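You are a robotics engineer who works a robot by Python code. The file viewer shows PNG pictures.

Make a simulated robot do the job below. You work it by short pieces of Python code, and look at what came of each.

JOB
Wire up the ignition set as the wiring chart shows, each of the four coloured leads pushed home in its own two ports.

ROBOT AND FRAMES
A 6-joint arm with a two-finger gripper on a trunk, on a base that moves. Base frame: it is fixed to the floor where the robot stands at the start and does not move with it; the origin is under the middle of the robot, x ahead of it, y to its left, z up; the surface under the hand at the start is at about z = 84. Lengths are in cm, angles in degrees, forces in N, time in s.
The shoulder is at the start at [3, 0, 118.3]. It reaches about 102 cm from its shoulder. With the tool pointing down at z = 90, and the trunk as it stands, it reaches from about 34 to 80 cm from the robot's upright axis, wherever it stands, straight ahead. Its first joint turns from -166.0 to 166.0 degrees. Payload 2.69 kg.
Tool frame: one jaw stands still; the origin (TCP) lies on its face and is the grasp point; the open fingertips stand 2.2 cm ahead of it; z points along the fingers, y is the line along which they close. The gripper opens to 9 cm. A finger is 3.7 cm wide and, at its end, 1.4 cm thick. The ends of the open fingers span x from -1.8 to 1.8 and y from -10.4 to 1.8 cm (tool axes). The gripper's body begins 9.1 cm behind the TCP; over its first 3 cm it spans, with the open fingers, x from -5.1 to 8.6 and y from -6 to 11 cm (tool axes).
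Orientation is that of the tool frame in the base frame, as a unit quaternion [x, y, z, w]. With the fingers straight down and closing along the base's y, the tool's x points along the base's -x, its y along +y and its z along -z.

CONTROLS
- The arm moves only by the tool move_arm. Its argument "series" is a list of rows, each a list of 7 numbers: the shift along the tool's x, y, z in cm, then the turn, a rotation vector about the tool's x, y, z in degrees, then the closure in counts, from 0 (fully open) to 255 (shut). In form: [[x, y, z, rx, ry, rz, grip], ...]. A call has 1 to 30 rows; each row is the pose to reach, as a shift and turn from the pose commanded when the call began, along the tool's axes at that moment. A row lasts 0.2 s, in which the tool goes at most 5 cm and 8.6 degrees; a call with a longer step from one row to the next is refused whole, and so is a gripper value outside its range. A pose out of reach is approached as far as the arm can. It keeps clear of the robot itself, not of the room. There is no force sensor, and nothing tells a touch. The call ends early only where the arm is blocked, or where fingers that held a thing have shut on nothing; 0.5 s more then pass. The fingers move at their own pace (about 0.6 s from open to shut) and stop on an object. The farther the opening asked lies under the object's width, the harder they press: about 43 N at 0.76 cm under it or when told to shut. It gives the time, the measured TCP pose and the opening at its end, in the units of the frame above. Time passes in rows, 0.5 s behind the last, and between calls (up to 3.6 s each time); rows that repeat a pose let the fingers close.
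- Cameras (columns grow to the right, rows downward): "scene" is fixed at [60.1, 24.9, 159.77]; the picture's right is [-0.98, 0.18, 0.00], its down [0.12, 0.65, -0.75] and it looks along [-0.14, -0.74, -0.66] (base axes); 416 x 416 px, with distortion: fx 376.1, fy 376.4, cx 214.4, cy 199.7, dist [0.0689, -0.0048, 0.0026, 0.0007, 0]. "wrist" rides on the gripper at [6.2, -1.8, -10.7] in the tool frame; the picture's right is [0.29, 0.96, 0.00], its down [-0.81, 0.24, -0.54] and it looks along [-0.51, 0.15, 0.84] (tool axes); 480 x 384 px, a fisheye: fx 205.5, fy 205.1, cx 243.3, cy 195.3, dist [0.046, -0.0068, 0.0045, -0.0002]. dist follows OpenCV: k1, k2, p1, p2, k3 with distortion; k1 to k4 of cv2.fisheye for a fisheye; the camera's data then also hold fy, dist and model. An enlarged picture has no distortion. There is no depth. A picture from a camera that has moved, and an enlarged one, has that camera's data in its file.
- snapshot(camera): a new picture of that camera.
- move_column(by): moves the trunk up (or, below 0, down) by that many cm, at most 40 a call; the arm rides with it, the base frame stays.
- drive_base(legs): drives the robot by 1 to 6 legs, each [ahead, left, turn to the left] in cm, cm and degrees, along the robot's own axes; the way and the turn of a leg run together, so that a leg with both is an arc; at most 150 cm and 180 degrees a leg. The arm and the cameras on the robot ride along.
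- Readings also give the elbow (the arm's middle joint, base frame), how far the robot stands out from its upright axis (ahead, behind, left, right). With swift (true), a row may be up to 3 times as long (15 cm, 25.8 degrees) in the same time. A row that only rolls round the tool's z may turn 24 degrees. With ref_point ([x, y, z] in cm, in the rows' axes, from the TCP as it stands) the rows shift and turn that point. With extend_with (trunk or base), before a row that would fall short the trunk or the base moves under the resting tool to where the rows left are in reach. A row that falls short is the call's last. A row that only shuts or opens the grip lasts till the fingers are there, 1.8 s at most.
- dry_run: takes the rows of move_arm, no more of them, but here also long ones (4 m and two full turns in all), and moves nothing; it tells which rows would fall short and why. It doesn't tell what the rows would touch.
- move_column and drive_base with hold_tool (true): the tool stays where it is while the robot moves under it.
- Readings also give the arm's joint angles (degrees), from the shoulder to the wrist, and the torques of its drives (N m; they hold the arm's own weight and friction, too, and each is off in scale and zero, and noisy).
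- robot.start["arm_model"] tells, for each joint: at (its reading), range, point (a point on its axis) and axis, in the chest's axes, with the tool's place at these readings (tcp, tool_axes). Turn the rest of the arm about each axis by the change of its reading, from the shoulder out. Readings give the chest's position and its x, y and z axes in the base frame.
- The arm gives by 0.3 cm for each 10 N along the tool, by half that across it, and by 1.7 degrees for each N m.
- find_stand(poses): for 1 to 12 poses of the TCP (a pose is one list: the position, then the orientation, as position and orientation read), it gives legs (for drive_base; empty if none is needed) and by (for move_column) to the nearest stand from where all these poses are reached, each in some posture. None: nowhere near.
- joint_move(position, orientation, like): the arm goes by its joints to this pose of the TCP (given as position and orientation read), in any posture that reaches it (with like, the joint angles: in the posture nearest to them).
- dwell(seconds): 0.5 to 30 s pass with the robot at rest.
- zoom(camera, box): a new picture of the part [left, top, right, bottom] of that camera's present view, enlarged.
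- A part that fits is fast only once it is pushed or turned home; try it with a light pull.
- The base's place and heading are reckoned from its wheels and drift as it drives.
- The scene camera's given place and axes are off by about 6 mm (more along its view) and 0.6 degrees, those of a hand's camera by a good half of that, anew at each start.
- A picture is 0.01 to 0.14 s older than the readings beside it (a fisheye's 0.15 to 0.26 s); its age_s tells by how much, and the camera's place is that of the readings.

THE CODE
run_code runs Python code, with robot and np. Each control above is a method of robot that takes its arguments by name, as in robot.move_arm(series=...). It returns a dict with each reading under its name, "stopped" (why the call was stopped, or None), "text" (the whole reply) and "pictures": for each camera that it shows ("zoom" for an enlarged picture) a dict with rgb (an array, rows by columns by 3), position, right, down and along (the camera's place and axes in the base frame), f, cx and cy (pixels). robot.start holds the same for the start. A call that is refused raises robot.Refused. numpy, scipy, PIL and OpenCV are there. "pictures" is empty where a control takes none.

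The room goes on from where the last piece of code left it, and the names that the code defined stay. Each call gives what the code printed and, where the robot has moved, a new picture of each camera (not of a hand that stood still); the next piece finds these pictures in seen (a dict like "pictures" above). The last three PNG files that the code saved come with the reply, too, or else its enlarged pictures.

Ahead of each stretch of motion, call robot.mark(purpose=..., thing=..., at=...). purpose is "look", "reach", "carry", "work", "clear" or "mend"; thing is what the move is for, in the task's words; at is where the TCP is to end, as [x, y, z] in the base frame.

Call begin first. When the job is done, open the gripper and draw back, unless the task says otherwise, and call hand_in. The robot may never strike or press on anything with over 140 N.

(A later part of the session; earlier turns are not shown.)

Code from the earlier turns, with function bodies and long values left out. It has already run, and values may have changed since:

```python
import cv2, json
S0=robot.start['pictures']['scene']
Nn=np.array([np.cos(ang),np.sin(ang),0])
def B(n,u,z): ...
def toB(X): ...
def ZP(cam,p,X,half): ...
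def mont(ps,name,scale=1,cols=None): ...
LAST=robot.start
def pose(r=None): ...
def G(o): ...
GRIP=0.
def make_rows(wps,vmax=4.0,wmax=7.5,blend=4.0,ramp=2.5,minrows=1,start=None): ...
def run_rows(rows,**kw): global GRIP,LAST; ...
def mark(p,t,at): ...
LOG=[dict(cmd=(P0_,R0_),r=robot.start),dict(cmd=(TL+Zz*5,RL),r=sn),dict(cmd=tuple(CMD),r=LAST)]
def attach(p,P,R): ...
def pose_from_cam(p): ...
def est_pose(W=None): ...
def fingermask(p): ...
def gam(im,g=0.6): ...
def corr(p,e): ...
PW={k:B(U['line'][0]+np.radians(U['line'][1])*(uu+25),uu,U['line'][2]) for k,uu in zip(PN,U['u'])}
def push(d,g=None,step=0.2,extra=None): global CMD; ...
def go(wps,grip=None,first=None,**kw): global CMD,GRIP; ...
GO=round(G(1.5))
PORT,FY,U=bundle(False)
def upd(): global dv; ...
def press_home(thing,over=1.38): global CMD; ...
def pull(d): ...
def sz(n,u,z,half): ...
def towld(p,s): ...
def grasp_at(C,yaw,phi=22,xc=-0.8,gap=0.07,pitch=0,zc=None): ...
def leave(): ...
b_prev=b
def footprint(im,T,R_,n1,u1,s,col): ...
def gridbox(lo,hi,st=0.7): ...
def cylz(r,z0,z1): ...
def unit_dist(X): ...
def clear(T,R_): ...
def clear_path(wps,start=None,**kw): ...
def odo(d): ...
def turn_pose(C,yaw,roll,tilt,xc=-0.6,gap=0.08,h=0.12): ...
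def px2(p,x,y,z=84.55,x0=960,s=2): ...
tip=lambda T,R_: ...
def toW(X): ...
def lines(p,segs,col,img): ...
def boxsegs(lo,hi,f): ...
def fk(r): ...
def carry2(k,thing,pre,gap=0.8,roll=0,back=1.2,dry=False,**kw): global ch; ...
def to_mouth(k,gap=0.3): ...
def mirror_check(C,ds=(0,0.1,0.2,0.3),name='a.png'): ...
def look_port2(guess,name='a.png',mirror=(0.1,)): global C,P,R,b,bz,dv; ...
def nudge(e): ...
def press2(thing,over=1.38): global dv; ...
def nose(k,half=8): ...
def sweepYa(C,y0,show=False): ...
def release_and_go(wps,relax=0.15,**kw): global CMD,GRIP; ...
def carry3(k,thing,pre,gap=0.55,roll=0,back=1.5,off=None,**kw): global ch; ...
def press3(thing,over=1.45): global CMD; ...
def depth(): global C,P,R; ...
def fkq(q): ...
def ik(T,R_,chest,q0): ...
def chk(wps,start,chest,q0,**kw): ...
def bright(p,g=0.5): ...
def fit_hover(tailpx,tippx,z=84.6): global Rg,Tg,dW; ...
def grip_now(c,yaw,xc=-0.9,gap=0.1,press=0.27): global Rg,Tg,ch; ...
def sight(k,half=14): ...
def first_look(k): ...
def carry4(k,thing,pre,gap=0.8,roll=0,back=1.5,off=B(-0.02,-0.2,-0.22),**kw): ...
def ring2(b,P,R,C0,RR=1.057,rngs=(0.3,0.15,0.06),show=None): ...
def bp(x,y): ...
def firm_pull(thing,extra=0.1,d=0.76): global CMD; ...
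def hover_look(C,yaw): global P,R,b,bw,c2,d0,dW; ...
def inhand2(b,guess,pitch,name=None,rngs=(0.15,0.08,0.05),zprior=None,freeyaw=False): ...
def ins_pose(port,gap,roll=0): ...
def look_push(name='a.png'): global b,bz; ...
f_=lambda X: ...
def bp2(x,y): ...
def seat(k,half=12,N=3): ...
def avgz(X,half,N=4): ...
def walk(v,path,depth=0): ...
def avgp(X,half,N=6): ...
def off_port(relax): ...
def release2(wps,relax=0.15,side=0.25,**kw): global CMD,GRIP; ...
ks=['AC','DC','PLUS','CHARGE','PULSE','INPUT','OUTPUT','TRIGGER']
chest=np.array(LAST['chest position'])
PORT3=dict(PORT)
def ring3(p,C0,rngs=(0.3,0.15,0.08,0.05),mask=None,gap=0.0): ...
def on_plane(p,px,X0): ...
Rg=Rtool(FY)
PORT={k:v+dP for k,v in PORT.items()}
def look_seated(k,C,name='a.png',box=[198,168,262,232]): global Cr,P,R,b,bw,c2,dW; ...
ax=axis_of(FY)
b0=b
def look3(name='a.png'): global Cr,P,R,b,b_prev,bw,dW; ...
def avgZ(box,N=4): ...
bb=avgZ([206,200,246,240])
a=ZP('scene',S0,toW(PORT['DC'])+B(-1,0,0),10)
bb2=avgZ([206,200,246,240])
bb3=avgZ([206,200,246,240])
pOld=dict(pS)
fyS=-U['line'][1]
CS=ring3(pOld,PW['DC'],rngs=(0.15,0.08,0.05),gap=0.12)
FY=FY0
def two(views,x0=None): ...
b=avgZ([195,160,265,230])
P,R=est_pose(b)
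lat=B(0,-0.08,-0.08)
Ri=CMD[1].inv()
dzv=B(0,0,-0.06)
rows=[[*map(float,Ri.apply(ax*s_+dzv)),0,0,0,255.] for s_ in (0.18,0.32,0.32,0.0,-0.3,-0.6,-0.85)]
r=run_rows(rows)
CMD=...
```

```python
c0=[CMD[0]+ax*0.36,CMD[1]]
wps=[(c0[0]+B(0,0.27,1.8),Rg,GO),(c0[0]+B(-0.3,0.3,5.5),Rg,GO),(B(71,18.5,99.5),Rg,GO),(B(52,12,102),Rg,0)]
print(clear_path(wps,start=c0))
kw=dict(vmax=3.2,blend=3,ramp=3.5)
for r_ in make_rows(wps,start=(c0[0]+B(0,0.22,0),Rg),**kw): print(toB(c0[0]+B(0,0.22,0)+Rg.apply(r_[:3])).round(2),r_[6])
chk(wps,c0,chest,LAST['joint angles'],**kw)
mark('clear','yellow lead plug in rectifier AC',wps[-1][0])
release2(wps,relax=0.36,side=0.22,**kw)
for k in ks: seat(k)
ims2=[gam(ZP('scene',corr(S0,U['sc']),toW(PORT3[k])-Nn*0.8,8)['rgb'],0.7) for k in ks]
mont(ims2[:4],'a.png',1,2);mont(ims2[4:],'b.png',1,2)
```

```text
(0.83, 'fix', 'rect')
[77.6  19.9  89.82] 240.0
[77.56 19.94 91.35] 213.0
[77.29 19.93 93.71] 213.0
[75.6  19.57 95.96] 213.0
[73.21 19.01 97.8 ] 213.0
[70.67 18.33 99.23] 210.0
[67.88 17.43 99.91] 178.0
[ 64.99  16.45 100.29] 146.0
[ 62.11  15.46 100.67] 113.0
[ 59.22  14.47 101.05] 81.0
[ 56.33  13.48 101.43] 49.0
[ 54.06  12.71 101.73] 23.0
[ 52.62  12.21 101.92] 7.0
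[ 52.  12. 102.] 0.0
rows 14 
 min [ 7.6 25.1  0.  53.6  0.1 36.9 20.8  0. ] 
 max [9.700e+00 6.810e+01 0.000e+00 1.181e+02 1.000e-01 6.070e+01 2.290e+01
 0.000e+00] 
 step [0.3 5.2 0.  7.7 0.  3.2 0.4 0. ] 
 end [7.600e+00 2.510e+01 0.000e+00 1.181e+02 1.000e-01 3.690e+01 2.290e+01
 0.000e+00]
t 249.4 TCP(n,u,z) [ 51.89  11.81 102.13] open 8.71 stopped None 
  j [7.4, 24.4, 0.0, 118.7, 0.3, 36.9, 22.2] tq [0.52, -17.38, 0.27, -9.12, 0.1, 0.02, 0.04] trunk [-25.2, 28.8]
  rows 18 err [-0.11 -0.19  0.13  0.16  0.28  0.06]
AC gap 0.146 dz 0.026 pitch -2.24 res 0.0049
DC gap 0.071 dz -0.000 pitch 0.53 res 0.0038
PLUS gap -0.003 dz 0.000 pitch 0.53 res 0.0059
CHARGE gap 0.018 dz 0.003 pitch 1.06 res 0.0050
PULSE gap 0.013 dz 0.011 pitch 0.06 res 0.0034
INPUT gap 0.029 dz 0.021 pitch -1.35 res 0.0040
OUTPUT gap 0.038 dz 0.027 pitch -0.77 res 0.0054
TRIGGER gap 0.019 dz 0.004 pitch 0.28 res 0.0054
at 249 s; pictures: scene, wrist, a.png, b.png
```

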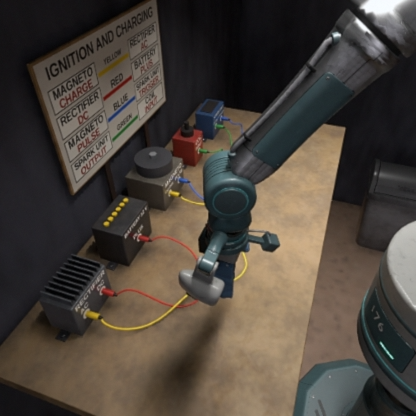

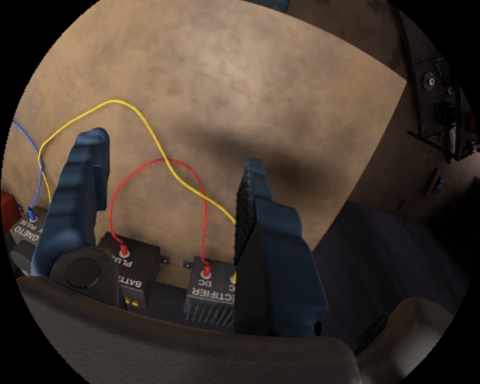

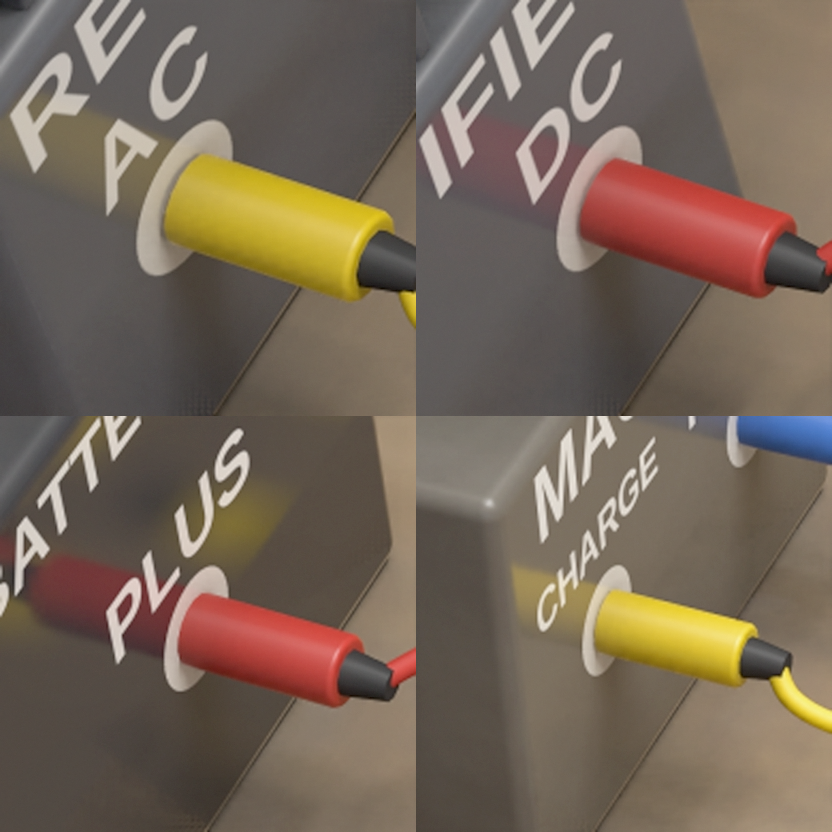

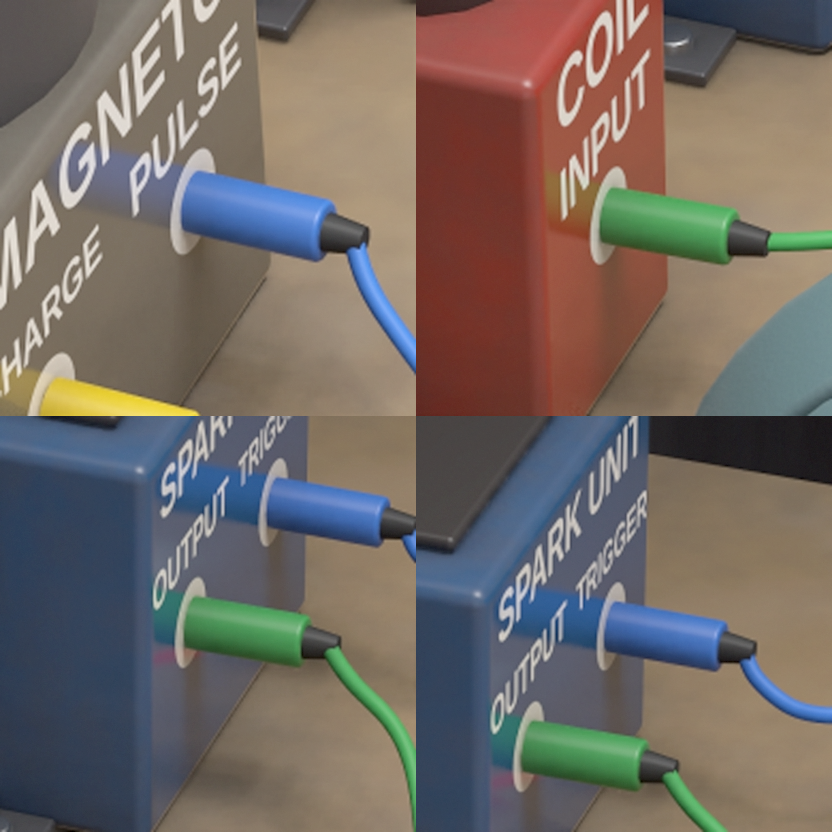

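```python
for i,L in enumerate(LOG):
    r_=L['r'];p_=toB(np.array(r_['position']))
    if p_[0]>75 and p_[2]<93: print(i,r_['clock'],p_.round(2),toB(L['cmd'][0]).round(2),r_['opening'],r_['joint torques'])
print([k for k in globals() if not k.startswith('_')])
```

```text
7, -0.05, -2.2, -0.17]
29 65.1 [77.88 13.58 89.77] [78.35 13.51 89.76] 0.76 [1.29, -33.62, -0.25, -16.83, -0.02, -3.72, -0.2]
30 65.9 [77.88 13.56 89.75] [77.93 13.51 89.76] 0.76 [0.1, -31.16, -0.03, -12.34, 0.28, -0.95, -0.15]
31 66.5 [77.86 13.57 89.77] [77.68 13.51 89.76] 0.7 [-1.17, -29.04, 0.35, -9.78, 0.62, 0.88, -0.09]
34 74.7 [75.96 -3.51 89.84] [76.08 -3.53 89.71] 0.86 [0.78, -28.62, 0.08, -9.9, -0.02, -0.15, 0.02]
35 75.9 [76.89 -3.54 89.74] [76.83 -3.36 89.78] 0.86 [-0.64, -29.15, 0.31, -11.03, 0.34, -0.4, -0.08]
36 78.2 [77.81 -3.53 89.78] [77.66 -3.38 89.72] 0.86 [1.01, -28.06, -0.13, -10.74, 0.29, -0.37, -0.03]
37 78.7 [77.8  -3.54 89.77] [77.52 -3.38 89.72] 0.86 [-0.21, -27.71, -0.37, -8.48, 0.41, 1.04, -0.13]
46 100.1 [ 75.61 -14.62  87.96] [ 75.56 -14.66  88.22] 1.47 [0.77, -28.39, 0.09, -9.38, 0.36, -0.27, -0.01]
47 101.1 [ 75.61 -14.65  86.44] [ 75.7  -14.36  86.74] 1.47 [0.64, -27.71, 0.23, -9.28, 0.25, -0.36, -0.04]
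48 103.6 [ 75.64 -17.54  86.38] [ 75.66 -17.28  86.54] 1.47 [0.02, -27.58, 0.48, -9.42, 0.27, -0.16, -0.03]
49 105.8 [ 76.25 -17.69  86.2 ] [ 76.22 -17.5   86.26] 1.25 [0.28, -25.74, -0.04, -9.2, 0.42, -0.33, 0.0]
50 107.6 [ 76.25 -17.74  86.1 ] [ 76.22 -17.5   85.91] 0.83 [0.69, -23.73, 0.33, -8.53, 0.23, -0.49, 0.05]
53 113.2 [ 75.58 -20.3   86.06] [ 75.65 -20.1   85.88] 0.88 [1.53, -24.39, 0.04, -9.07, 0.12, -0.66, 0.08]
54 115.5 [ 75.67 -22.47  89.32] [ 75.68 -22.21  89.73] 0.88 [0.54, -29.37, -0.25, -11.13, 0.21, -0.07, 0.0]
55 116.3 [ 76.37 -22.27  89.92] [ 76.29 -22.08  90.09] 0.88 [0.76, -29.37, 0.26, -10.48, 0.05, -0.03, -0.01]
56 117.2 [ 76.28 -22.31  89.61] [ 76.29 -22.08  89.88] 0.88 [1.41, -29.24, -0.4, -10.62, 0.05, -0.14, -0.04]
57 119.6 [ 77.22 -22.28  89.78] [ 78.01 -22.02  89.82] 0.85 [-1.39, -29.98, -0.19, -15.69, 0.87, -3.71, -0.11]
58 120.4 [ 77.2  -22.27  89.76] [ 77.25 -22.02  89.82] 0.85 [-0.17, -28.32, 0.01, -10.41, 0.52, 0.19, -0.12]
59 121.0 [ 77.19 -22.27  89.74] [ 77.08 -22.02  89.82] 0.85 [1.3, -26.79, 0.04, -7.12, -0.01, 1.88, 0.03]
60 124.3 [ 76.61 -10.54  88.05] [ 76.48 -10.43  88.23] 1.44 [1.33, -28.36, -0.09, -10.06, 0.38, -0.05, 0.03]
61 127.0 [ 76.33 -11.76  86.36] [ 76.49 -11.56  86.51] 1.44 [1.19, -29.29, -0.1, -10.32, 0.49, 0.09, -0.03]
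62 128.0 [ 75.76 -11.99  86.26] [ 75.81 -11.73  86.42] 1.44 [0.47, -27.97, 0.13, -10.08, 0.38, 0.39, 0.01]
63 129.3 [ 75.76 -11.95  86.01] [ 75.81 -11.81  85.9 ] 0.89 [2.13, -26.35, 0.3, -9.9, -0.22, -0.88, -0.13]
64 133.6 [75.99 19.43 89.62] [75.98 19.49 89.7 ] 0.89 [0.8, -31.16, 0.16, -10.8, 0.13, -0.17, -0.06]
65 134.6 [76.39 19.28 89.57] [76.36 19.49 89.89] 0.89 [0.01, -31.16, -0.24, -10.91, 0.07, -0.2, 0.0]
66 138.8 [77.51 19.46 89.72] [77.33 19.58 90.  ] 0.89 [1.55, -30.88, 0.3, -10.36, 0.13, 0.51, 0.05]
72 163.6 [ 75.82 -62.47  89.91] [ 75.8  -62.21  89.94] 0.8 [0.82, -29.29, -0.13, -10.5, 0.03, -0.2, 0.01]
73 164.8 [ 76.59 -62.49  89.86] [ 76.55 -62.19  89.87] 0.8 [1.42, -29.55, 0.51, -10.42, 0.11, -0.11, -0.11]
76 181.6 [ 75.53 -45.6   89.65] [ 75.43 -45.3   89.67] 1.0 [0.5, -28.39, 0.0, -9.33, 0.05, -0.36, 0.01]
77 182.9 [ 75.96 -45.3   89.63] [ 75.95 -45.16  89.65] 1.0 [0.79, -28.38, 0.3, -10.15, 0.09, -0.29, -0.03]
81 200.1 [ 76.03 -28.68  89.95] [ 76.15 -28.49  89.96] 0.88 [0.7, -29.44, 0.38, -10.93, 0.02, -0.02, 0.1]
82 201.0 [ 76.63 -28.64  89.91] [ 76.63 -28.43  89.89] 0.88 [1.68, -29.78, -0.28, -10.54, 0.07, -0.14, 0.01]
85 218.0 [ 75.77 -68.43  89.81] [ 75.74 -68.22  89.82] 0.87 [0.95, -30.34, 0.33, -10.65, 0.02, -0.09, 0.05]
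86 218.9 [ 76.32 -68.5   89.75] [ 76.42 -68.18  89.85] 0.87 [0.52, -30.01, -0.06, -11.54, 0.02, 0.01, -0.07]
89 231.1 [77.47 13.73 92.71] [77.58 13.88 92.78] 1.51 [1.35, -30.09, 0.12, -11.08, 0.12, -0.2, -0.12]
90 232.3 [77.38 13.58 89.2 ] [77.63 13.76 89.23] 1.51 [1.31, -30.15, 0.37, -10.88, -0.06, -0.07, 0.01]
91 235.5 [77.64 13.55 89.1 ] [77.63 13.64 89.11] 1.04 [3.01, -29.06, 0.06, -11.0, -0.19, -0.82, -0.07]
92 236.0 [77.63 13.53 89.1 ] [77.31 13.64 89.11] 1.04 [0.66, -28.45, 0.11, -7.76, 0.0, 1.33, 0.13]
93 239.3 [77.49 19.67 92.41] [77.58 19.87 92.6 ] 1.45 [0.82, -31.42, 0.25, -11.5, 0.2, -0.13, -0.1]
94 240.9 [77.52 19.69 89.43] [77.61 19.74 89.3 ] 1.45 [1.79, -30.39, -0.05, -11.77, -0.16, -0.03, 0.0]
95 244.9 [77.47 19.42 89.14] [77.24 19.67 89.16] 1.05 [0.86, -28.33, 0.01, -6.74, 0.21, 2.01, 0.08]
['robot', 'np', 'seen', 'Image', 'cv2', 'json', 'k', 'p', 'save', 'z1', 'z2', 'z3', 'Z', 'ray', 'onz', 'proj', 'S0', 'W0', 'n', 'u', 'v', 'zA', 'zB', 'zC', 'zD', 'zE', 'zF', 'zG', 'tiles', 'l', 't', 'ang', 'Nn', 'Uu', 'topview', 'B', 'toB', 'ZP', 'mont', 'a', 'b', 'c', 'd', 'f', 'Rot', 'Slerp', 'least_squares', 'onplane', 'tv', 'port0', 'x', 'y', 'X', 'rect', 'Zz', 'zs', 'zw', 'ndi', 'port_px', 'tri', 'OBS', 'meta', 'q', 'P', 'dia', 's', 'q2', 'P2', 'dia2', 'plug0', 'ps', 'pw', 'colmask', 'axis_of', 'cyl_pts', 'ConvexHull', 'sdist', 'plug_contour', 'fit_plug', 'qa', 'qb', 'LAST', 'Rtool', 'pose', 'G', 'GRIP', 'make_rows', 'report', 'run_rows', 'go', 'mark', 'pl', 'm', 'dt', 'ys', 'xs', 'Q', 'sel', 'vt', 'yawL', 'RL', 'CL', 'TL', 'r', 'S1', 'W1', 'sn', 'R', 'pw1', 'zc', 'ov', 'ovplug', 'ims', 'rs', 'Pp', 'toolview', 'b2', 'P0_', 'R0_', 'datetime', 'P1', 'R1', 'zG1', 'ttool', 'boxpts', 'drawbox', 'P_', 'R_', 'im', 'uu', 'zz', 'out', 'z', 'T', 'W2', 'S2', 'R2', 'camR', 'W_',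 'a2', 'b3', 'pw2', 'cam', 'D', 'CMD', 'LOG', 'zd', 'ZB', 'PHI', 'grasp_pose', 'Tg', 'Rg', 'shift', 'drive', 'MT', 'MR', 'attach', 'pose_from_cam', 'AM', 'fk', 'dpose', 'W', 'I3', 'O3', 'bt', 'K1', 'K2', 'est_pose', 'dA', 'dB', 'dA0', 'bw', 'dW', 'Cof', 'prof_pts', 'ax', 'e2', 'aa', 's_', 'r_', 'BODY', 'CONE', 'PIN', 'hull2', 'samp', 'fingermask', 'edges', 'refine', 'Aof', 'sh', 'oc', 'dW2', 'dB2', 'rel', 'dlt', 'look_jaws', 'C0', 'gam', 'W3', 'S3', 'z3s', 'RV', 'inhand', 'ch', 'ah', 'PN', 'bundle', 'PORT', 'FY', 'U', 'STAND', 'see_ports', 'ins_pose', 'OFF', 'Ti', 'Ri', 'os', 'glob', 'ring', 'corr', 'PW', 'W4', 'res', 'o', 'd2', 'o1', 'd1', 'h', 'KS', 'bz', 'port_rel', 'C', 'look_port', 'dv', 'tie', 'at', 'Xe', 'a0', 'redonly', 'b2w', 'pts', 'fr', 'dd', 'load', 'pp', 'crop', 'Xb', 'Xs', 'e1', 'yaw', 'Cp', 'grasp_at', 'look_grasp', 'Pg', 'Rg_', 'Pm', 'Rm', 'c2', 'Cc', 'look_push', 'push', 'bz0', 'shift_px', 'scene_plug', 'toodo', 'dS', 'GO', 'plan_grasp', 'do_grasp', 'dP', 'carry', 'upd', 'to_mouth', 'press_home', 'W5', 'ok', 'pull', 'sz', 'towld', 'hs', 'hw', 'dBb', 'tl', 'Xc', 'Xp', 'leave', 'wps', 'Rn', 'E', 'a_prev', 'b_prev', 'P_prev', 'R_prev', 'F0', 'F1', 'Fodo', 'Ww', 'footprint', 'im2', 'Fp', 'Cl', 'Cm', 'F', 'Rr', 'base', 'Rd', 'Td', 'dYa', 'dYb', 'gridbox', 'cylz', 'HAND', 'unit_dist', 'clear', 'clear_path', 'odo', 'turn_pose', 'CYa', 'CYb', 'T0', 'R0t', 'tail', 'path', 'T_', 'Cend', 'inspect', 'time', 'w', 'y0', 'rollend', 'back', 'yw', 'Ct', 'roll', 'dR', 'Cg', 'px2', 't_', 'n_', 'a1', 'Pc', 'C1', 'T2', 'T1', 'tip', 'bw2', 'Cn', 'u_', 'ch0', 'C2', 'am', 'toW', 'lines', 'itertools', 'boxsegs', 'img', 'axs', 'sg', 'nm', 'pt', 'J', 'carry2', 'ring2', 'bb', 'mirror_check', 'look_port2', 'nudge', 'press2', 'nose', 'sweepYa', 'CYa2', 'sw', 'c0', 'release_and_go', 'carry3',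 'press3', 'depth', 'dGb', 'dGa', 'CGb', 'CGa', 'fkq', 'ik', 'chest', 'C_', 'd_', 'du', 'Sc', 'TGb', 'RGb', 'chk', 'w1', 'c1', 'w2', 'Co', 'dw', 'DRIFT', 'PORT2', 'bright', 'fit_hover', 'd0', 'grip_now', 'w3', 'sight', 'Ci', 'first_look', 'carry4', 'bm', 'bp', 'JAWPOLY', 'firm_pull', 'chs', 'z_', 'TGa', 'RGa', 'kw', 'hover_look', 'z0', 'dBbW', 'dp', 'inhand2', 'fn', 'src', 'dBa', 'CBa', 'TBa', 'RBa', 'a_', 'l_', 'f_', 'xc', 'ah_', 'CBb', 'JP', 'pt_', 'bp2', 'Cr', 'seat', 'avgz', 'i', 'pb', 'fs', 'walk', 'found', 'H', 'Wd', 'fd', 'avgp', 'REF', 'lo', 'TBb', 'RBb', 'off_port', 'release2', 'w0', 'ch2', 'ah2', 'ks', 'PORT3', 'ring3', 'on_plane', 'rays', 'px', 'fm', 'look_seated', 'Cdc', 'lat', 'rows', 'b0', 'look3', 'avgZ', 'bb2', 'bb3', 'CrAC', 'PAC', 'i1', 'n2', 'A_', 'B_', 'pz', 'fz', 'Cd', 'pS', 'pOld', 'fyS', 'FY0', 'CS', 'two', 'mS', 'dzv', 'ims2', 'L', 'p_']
at 249 s; pictures: none, as the robot has not moved
```

```python
def sceneview(k,half=10,N=3,gap=0.03):
    global FY
    ps=[corr(ZP('scene',corr(S0,U['sc']),PW[k]-Nn*1.3,half),U['sc']) for _ in range(N)];p=dict(ps[0]);p['rgb']=np.mean([q['rgb'] for q in ps],0).round().astype(np.uint8)
    F_=FY;FY=fyS;C=ring3(p,PW[k],rngs=(0.15,0.08,0.05),gap=gap);FY=F_
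    return (p,C,fyS,None)
def wristview(k,half=14,N=3,gap=0.03,rngs=(0.3,0.15,0.08,0.05),off=(0,0,0),m=True):
    W=robot.snapshot(camera='wrist')['pictures']['wrist'];P_,R_=est_pose(W);Ww=attach(W,P_,R_)
    ps=[ZP('wrist',Ww,PORT[k]-Nn*1.3,half) for _ in range(N)];p=dict(ps[0]);p['rgb']=np.mean([q['rgb'] for q in ps],0).round().astype(np.uint8)
    fm=fingermask(p) if m else None;p=bright(attach(p,P_,R_),0.7)
    C=ring3(p,PORT[k]+B(*off),rngs=rngs,gap=gap,mask=fm);return (p,C,FY,fm)
o=[]
VW={}
for k in ['DC','PLUS']:
    VW[k]=[sceneview(k),wristview(k)];print(k);o+=two(VW[k])
# DC before re-press
Pb,Rb=pose_from_cam(b0);pB=bright(attach(b0,Pb,Rb),0.6);CB=ring3(pB,Pb+Rb.apply([-2.74,-0.68,1.11]),rngs=(0.08,0.05),mask=fingermask(b0),gap=0.12)
print('DC before');o+=two([(pOld,CS,fyS,None),(pB,CB,FY,fingermask(b0))],np.array([0.12,0,0,1,3.]))
mont(o,'a.png',1,2)
```

```text
ring3 [79.61 12.84 88.35] res 0.0009 144
ring3 [80.12 12.72 88.56] res 0.0022 143
DC
gap,du,dz,yaw,pitch [ 0.039 -0.01  -0.023  1.406  3.004] 0.0058
ring3 [79.64 -4.19 88.28] res 0.0023 142
ring3 [79.97 -4.21 88.62] res 0.0027 148
PLUS
gap,du,dz,yaw,pitch [ 0.012  0.01   0.01  -0.758 -0.256] 0.0059
ring3 [80.16 12.83 88.15] res 0.0037 104
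DC before
gap,du,dz,yaw,pitch [ 0.094  0.007 -0.008  1.467  4.56 ] 0.0041
at 249 s; pictures: a.png
```

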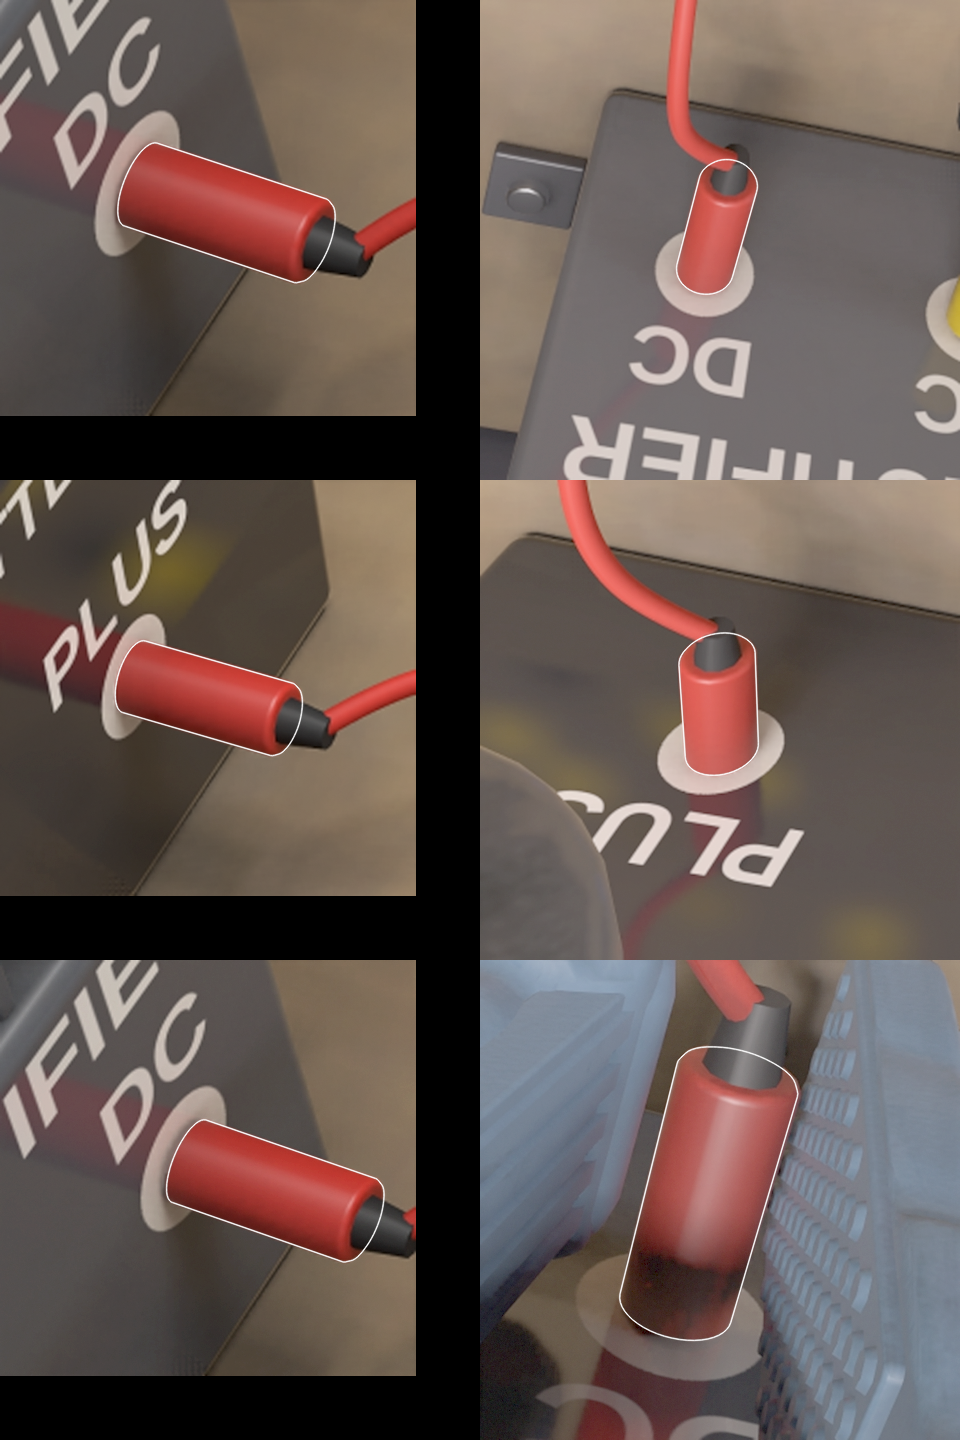

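```python
def shf(p,q,roi):
    x0,y0,x1,y1=roi;g=lambda z:cv2.GaussianBlur(np.asarray(z['rgb']).astype(np.float32).mean(2),(0,0),1.0)
    A=g(p)[y0:y1,x0:x1];Wm=np.array([[1,0,x0],[0,1,y0]],np.float32)
    cc,Wm=cv2.findTransformECC(A,g(q),Wm,cv2.MOTION_TRANSLATION,(3,200,1e-6),None,1);return (Wm[:,2]-[x0,y0])/p['f']*14/0.77
print('DC letters push->zero',shf(bb,bb2,(20,270,310,440)),'zero->pull',shf(bb2,bb3,(20,270,310,440)))
print('DC ring push->zero',shf(bb,bb2,(130,245,310,285)),'zero->pull',shf(bb2,bb3,(130,245,310,285)))
print('DC plug front push->zero',shf(bb,bb2,(250,215,305,240)),'zero->pull',shf(bb2,bb3,(250,215,305,240)))
print('AC ring zero->pull',shf(b_prev,b,(60,412,270,470)),'plug',shf(b_prev,b,(230,110,325,190)))
a_now=ZP('scene',S0,toW(PORT['DC'])+B(-1,0,0),10)
A_=np.asarray(gam(a['rgb'],0.6)).astype(float);B_=np.asarray(gam(a_now['rgb'],0.6)).astype(float)
mont([A_,B_,np.clip(128+(B_-A_)*1.5,0,255)],'a.png',1.4)
print(list(LOG[92]['r']['pictures']))
```

```text
DC letters push->zero [-0.00983275  0.01648048] zero->pull [0.00475173 0.01655206]
DC ring push->zero [-0.00984912  0.00961811] zero->pull [0.00191814 0.01288126]
DC plug front push->zero [-0.00586999 -0.00106241] zero->pull [ 0.00208268 -0.00327772]
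AC ring zero->pull [-0.00343949  0.02048045] plug [0.00016506 0.0010186 ]
[]
at 249 s; pictures: a.png
```

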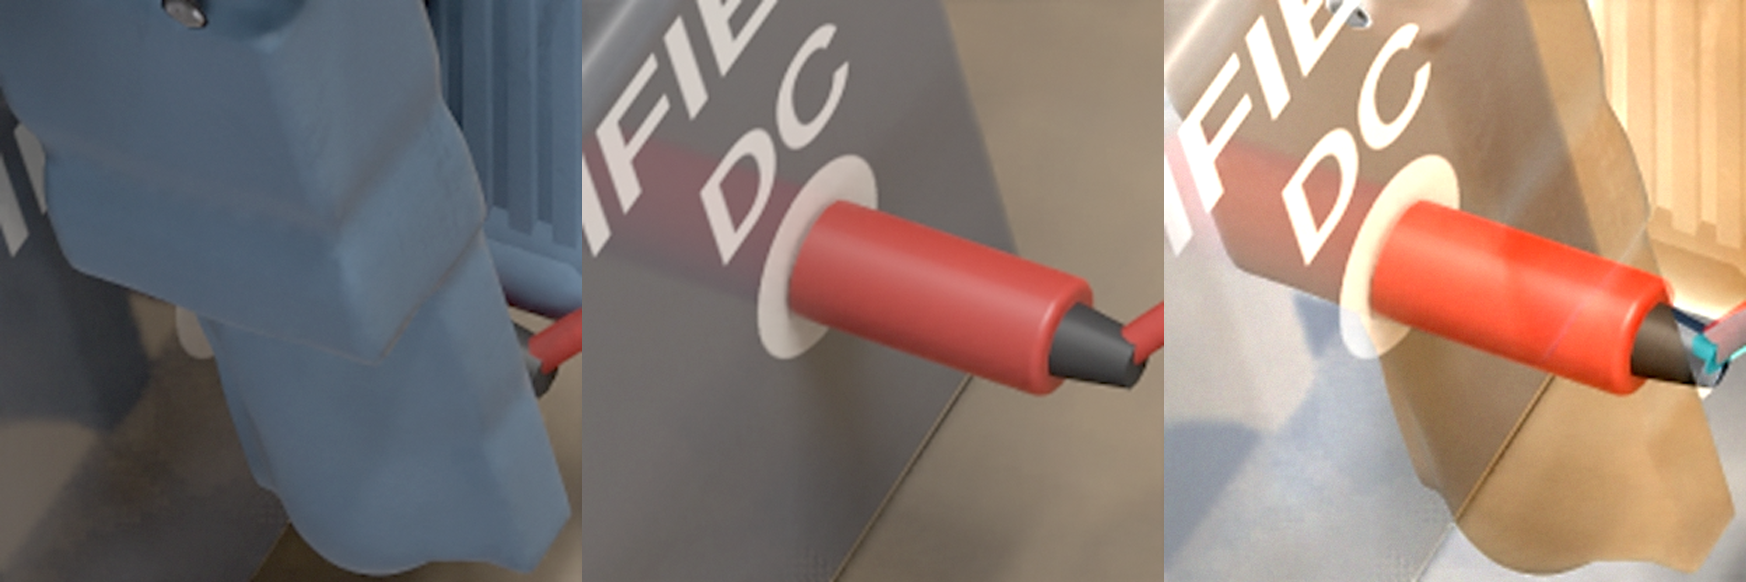

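```python
for i,L in enumerate(LOG[:38]):
    r_=L['r'];p_=toB(np.array(r_['position']))
    if p_[0]>74 and p_[2]<93: print(i,r_['clock'],p_.round(2),toB(L['cmd'][0]).round(2),r_['opening'],r_['joint torques'])
```

```text
11 45.2 [75.59 13.17 89.46] [75.6  13.71 89.35] 0.79 [0.65, -28.67, 0.13, -10.78, 0.02, -0.12, 0.06]
12 46.1 [76.78 13.55 89.59] [76.7  13.95 89.54] 0.79 [1.73, -29.87, 0.0, -11.78, 0.07, -0.18, -0.09]
13 47.6 [78.07 13.55 89.61] [78.1  13.97 89.57] 0.34 [1.94, -31.26, -0.6, -12.53, -0.27, -1.29, -0.08]
14 48.5 [75.82 13.59 88.78] [74.1  13.97 87.97] 0.39 [0.76, -29.65, 0.08, -10.93, 0.07, -0.03, 0.05]
15 50.5 [76.13 12.1  87.11] [76.13 12.14 87.09] 1.16 [0.7, -27.75, 0.24, -9.54, 0.52, -0.05, -0.06]
16 52.0 [76.25 11.93 86.1 ] [76.17 11.87 85.74] 0.68 [3.28, -21.82, -0.01, -7.9, 0.06, -0.79, -0.06]
17 52.8 [75.85 11.89 87.21] [76.22 13.45 89.85] 0.03 [0.91, -27.34, 0.3, -9.0, 0.53, -0.04, -0.07]
18 53.7 [76.39 12.12 86.99] [76.42 12.11 87.05] 1.59 [0.73, -28.11, -0.03, -9.65, 0.46, -0.08, -0.05]
19 54.7 [76.31 11.87 86.48] [76.37 11.92 85.9 ] 1.44 [0.98, -20.77, 0.01, -7.01, 0.05, -0.12, 0.06]
20 55.2 [76.25 11.91 86.11] [76.37 11.92 85.9 ] 0.95 [0.26, -24.46, 0.01, -8.85, 0.51, -0.29, -0.08]
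21 56.7 [76.25 11.94 85.97] [76.44 12.02 85.7 ] 0.88 [0.29, -23.35, 0.17, -7.93, 0.3, -0.31, -0.04]
22 59.1 [76.44 13.4  89.53] [76.41 13.45 89.71] 0.88 [0.78, -30.57, 0.12, -10.64, 0.2, -0.21, -0.07]
23 60.1 [76.9  13.51 89.83] [76.77 13.49 89.76] 0.88 [0.58, -29.87, 0.14, -11.33, 0.01, -0.03, 0.01]
24 61.0 [76.81 13.57 89.76] [77.1  13.5  89.76] 0.88 [1.68, -30.93, -0.11, -12.28, 0.02, -0.45, -0.04]
25 61.5 [77.11 13.41 89.73] [77.35 13.5  89.76] 0.88 [2.0, -31.63, 0.28, -13.17, -0.1, -1.24, 0.0]
26 62.2 [77.31 13.46 89.67] [77.65 13.5  89.76] 0.88 [3.12, -31.66, -0.05, -14.67, -0.43, -1.78, -0.02]
27 63.5 [77.65 13.44 89.84] [77.95 13.51 89.76] 0.8 [1.66, -32.13, 0.02, -14.02, -0.08, -2.2, -0.13]
28 64.4 [77.86 13.58 89.75] [78.17 13.51 89.76] 0.8 [1.3, -32.38, 0.28, -14.17, -0.05, -2.2, -0.17]
29 65.1 [77.88 13.58 89.77] [78.35 13.51 89.76] 0.76 [1.29, -33.62, -0.25, -16.83, -0.02, -3.72, -0.2]
30 65.9 [77.88 13.56 89.75] [77.93 13.51 89.76] 0.76 [0.1, -31.16, -0.03, -12.34, 0.28, -0.95, -0.15]
31 66.5 [77.86 13.57 89.77] [77.68 13.51 89.76] 0.7 [-1.17, -29.04, 0.35, -9.78, 0.62, 0.88, -0.09]
34 74.7 [75.96 -3.51 89.84] [76.08 -3.53 89.71] 0.86 [0.78, -28.62, 0.08, -9.9, -0.02, -0.15, 0.02]
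35 75.9 [76.89 -3.54 89.74] [76.83 -3.36 89.78] 0.86 [-0.64, -29.15, 0.31, -11.03, 0.34, -0.4, -0.08]
36 78.2 [77.81 -3.53 89.78] [77.66 -3.38 89.72] 0.86 [1.01, -28.06, -0.13, -10.74, 0.29, -0.37, -0.03]
37 78.7 [77.8  -3.54 89.77] [77.52 -3.38 89.72] 0.86 [-0.21, -27.71, -0.37, -8.48, 0.41, 1.04, -0.13]
at 249 s; pictures: none, as the robot has not moved
```

```python
T=B(77.55,19.76,89.2);G2=G(2.3)
wps=[(B(72,19.2,99.0),Rg,G2),(T+B(-0.3,0.45,5.5),Rg,G2),(T+B(0,0.42,0.7),Rg,G2),(T,Rg,G(1.9))]
kw=dict(vmax=3.2,blend=3,ramp=4.5)
print(clear_path(wps))
for r_ in make_rows(wps,start=tuple(CMD),**kw): print(toB(CMD[0]+Rg.apply(r_[:3])).round(2),r_[6])
```

```text
(0.74, 'cheek', 'fins')
[ 52.48  12.17 101.93] 5.0
[ 53.6   12.58 101.76] 15.0
[ 55.36  13.21 101.5 ] 32.0
[ 57.75  14.07 101.14] 55.0
[ 60.63  15.11 100.71] 82.0
[ 63.5   16.14 100.27] 109.0
[66.38 17.18 99.84] 137.0
[69.25 18.21 99.41] 164.0
[71.99 19.09 98.58] 190.0
[74.47 19.67 96.98] 190.0
[76.58 20.07 94.91] 190.0
[77.37 20.2  92.67] 190.0
[77.49 20.19 90.8 ] 190.0
[77.55 20.02 89.64] 194.0
[77.55 19.76 89.2 ] 201.0
at 249 s; pictures: none, as the robot has not moved
```

```python
T=B(77.55,19.8,89.2)
wps=[(B(72,19.2,99.0),Rg,G2),(T+B(-0.3,0.4,5.5),Rg,G2),(T+B(0,0.38,0.7),Rg,G2),(T,Rg,G(1.9))]
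mark('mend','yellow lead plug in rectifier AC',T)
go(wps,grip=G(1.9),**kw)
look3()
VAC=wristview('AC',half=32,gap=0.12,rngs=(0.15,0.08,0.05),off=(-0.1,-0.1,-0.05));print(R.inv().apply(VAC[1]-P).round(2))
```

```text
t 252.8 TCP(n,u,z) [77.5  19.63 89.21] open 1.88 stopped None 
  j [9.5, 67.3, 0.0, 55.4, 0.3, 57.1, 20.3] tq [0.9, -31.08, 0.31, -11.21, 0.02, -0.07, -0.02] trunk [-25.2, 28.8]
  rows 16 err [-0.05 -0.17  0.01  0.27  0.31  0.06]
ring3 [80.18 18.89 88.38] res 0.0050 100
[-2.66 -0.66  0.75]
at 253 s; pictures: scene, wrist, a.png
```

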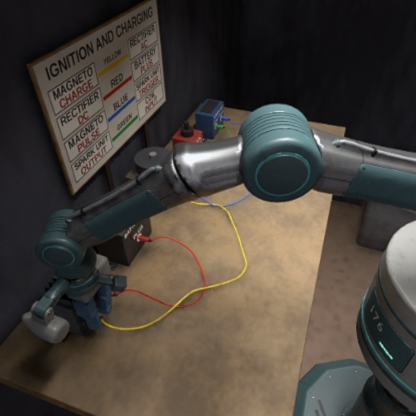

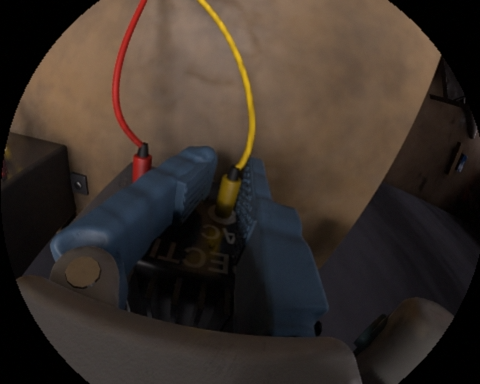

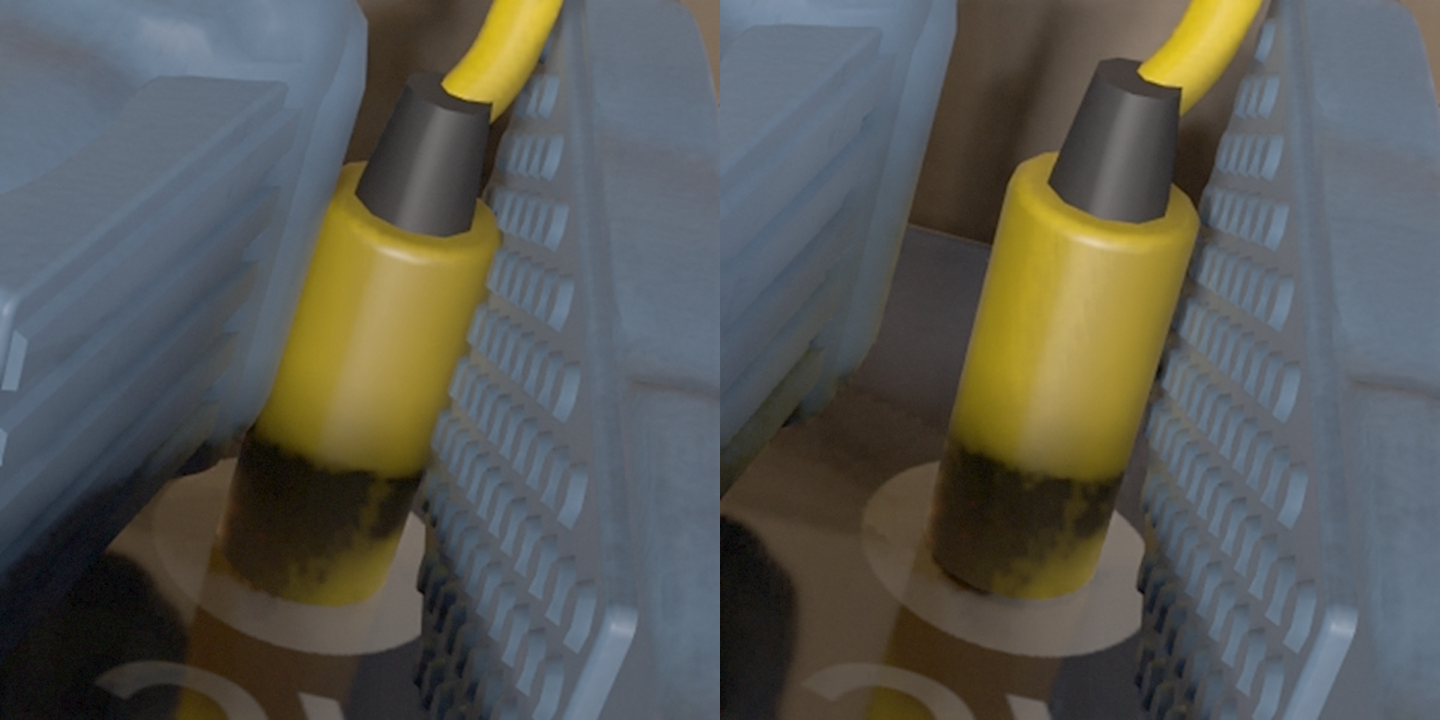

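```python
lat=B(0,-0.11,-0.03);Ri=CMD[1].inv()
mark('mend','yellow lead plug in rectifier AC',P+lat+ax*0.15)
rows=[[*map(float,Ri.apply(lat)),0,0,0,float(round(GO))],[*map(float,Ri.apply(lat)),0,0,0,255.]]+[[*map(float,Ri.apply(lat+ax*s_)),0,0,0,255.] for s_ in (0.15,0.4,0.65,0.9)]
r=run_rows(rows);CMD=[CMD[0]+lat+ax*0.9,CMD[1]]
if r['stopped']: CMD=list(pose(r))
look3()
```

```text
t 254.4 TCP(n,u,z) [77.63 19.5  89.16] open 1.04 stopped None 
  j [9.6, 68.9, 0.0, 52.5, 0.3, 59.4, 20.4] tq [4.35, -34.38, 0.35, -18.73, -0.91, -5.0, -0.22] trunk [-25.2, 28.8]
at 254 s; pictures: scene, wrist, a.png
```

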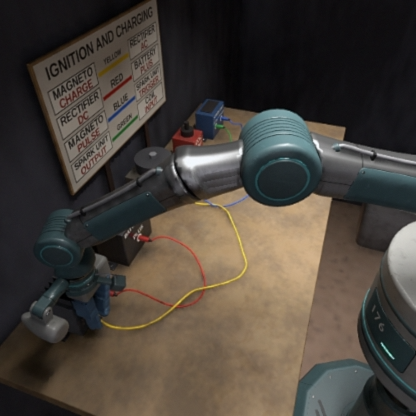

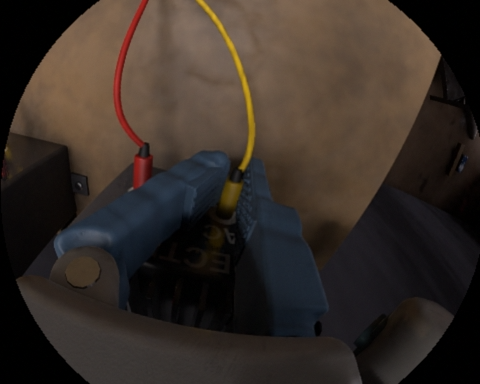

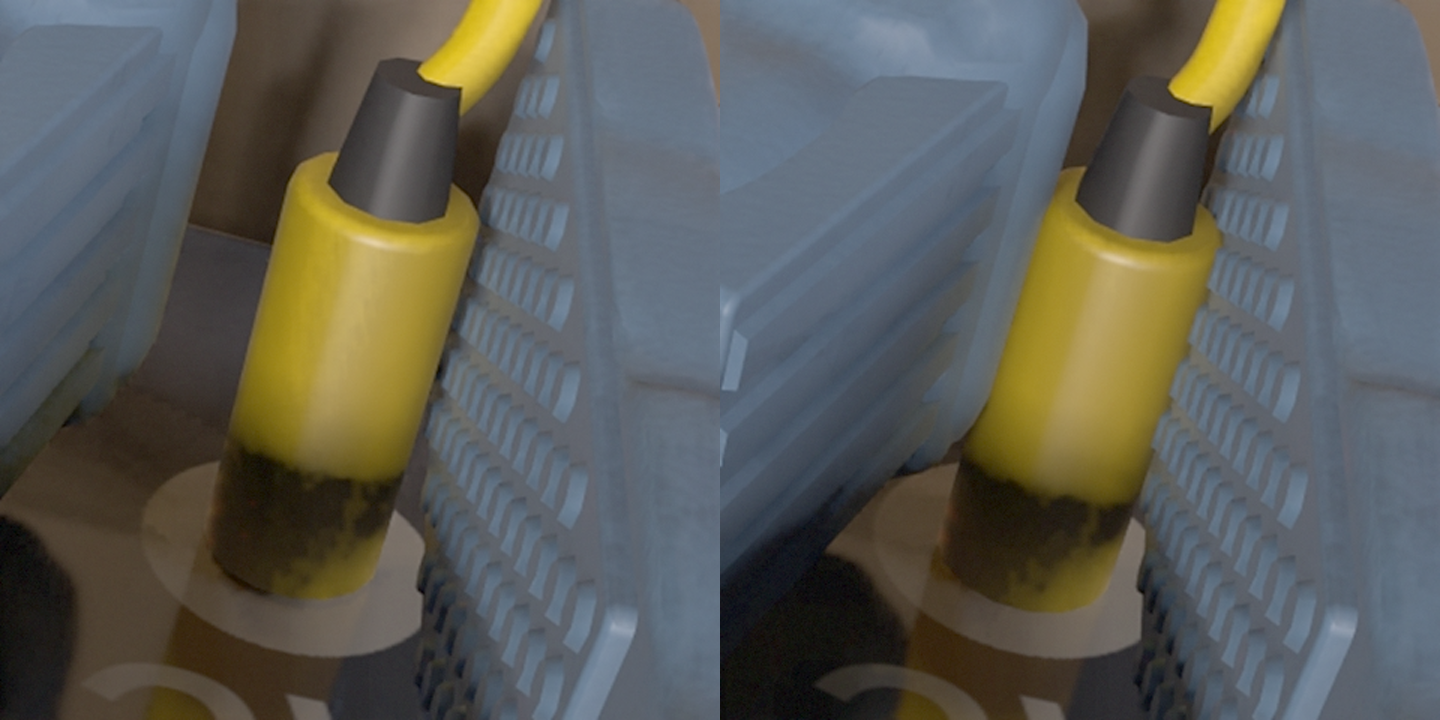

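```python
mark('work','yellow lead plug in rectifier AC',P)
Ri=CMD[1].inv()
r=run_rows([[*map(float,Ri.apply(-ax*s_)),0,0,0,255.] for s_ in (0.35,0.7,0.95,1.05)]);CMD=[CMD[0]-ax*1.05,CMD[1]]
if r['stopped']: CMD=list(pose(r))
look3();print(shf(b_prev,b,(60,416,270,470)))
```

```text
t 255.2 TCP(n,u,z) [77.61 19.47 89.14] open 1.04 stopped None 
  j [9.6, 67.3, 0.0, 55.5, 0.4, 57.1, 20.1] tq [-0.3, -30.85, 0.41, -10.11, 0.18, 0.53, 0.03] trunk [-25.2, 28.8]
[-0.00505498  0.00909712]
at 255 s; pictures: scene, wrist, a.png
```

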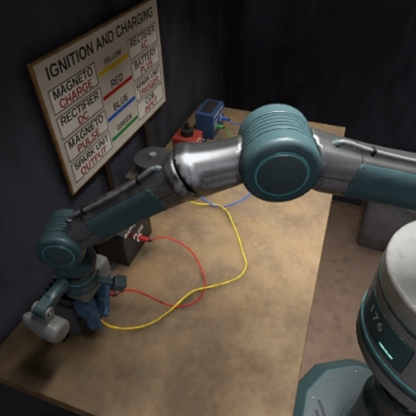

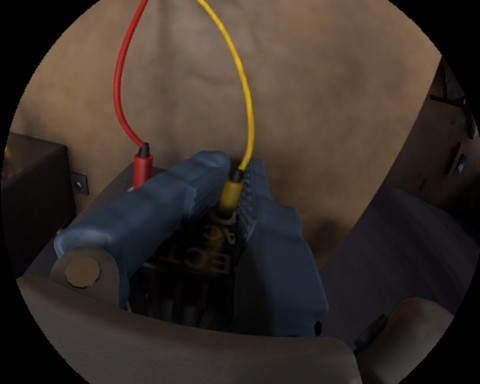

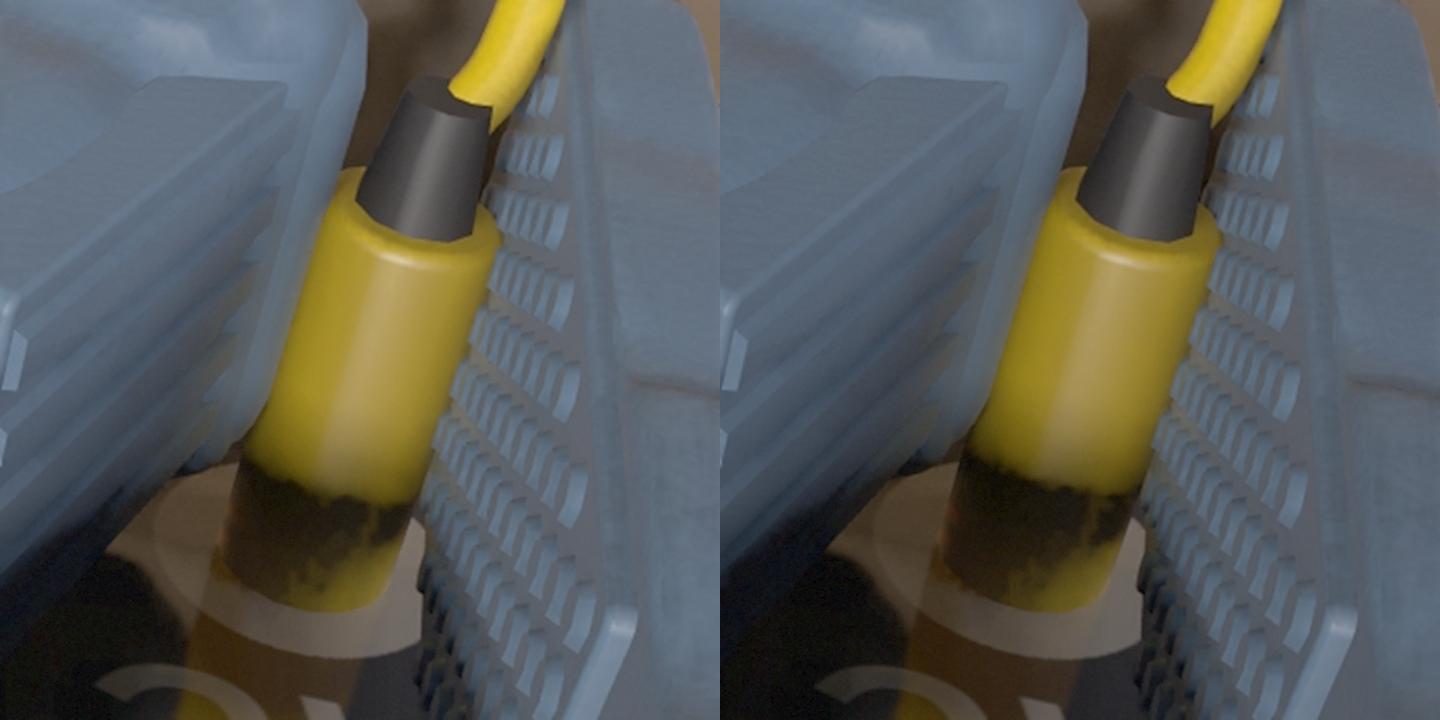

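```python
GO_=GO;GO=G(2.2)
c0=[CMD[0]+ax*0.3,CMD[1]]
wps=[(c0[0]+B(0,0.35,1.8),Rg,GO),(c0[0]+B(-0.3,0.35,5.5),Rg,GO),(B(71,19.5,99.5),Rg,GO),(B(52,17,102),Rg,0)]
print(clear_path(wps,start=c0))
kw=dict(vmax=3.2,blend=3,ramp=3.5)
mark('clear','yellow lead plug in rectifier AC',wps[-1][0])
release2(wps,relax=0.3,side=0.3,**kw)
for k in ks: seat(k)
ims3=[gam(ZP('scene',corr(S0,U['sc']),toW(PORT3[k])-Nn*0.8,8)['rgb'],0.7) for k in ks]
mont(ims3[:4],'a.png',1,2);mont(ims3[4:],'b.png',1,2)
```

```text
(0.73, 'fix', 'rect')
t 259.3 TCP(n,u,z) [ 51.88  16.84 102.09] open 8.75 stopped None 
  j [1.8, 26.4, 0.0, 115.1, -0.1, 38.1, 28.2] tq [1.4, -18.28, -0.01, -9.51, 0.15, -0.06, -0.07] trunk [-25.2, 28.8]
  rows 18 err [-0.12 -0.16  0.09  0.06 -0.22  0.28]
AC gap 0.052 dz 0.021 pitch -2.21 res 0.0042
DC gap 0.071 dz 0.001 pitch 0.58 res 0.0041
PLUS gap -0.002 dz -0.001 pitch 0.50 res 0.0060
CHARGE gap 0.017 dz 0.005 pitch 1.06 res 0.0046
PULSE gap 0.012 dz 0.013 pitch 0.09 res 0.0030
INPUT gap 0.029 dz 0.020 pitch -1.39 res 0.0042
OUTPUT gap 0.037 dz 0.027 pitch -0.76 res 0.0062
TRIGGER gap 0.020 dz 0.005 pitch 0.28 res 0.0057
at 259 s; pictures: scene, wrist, a.png, b.png
```

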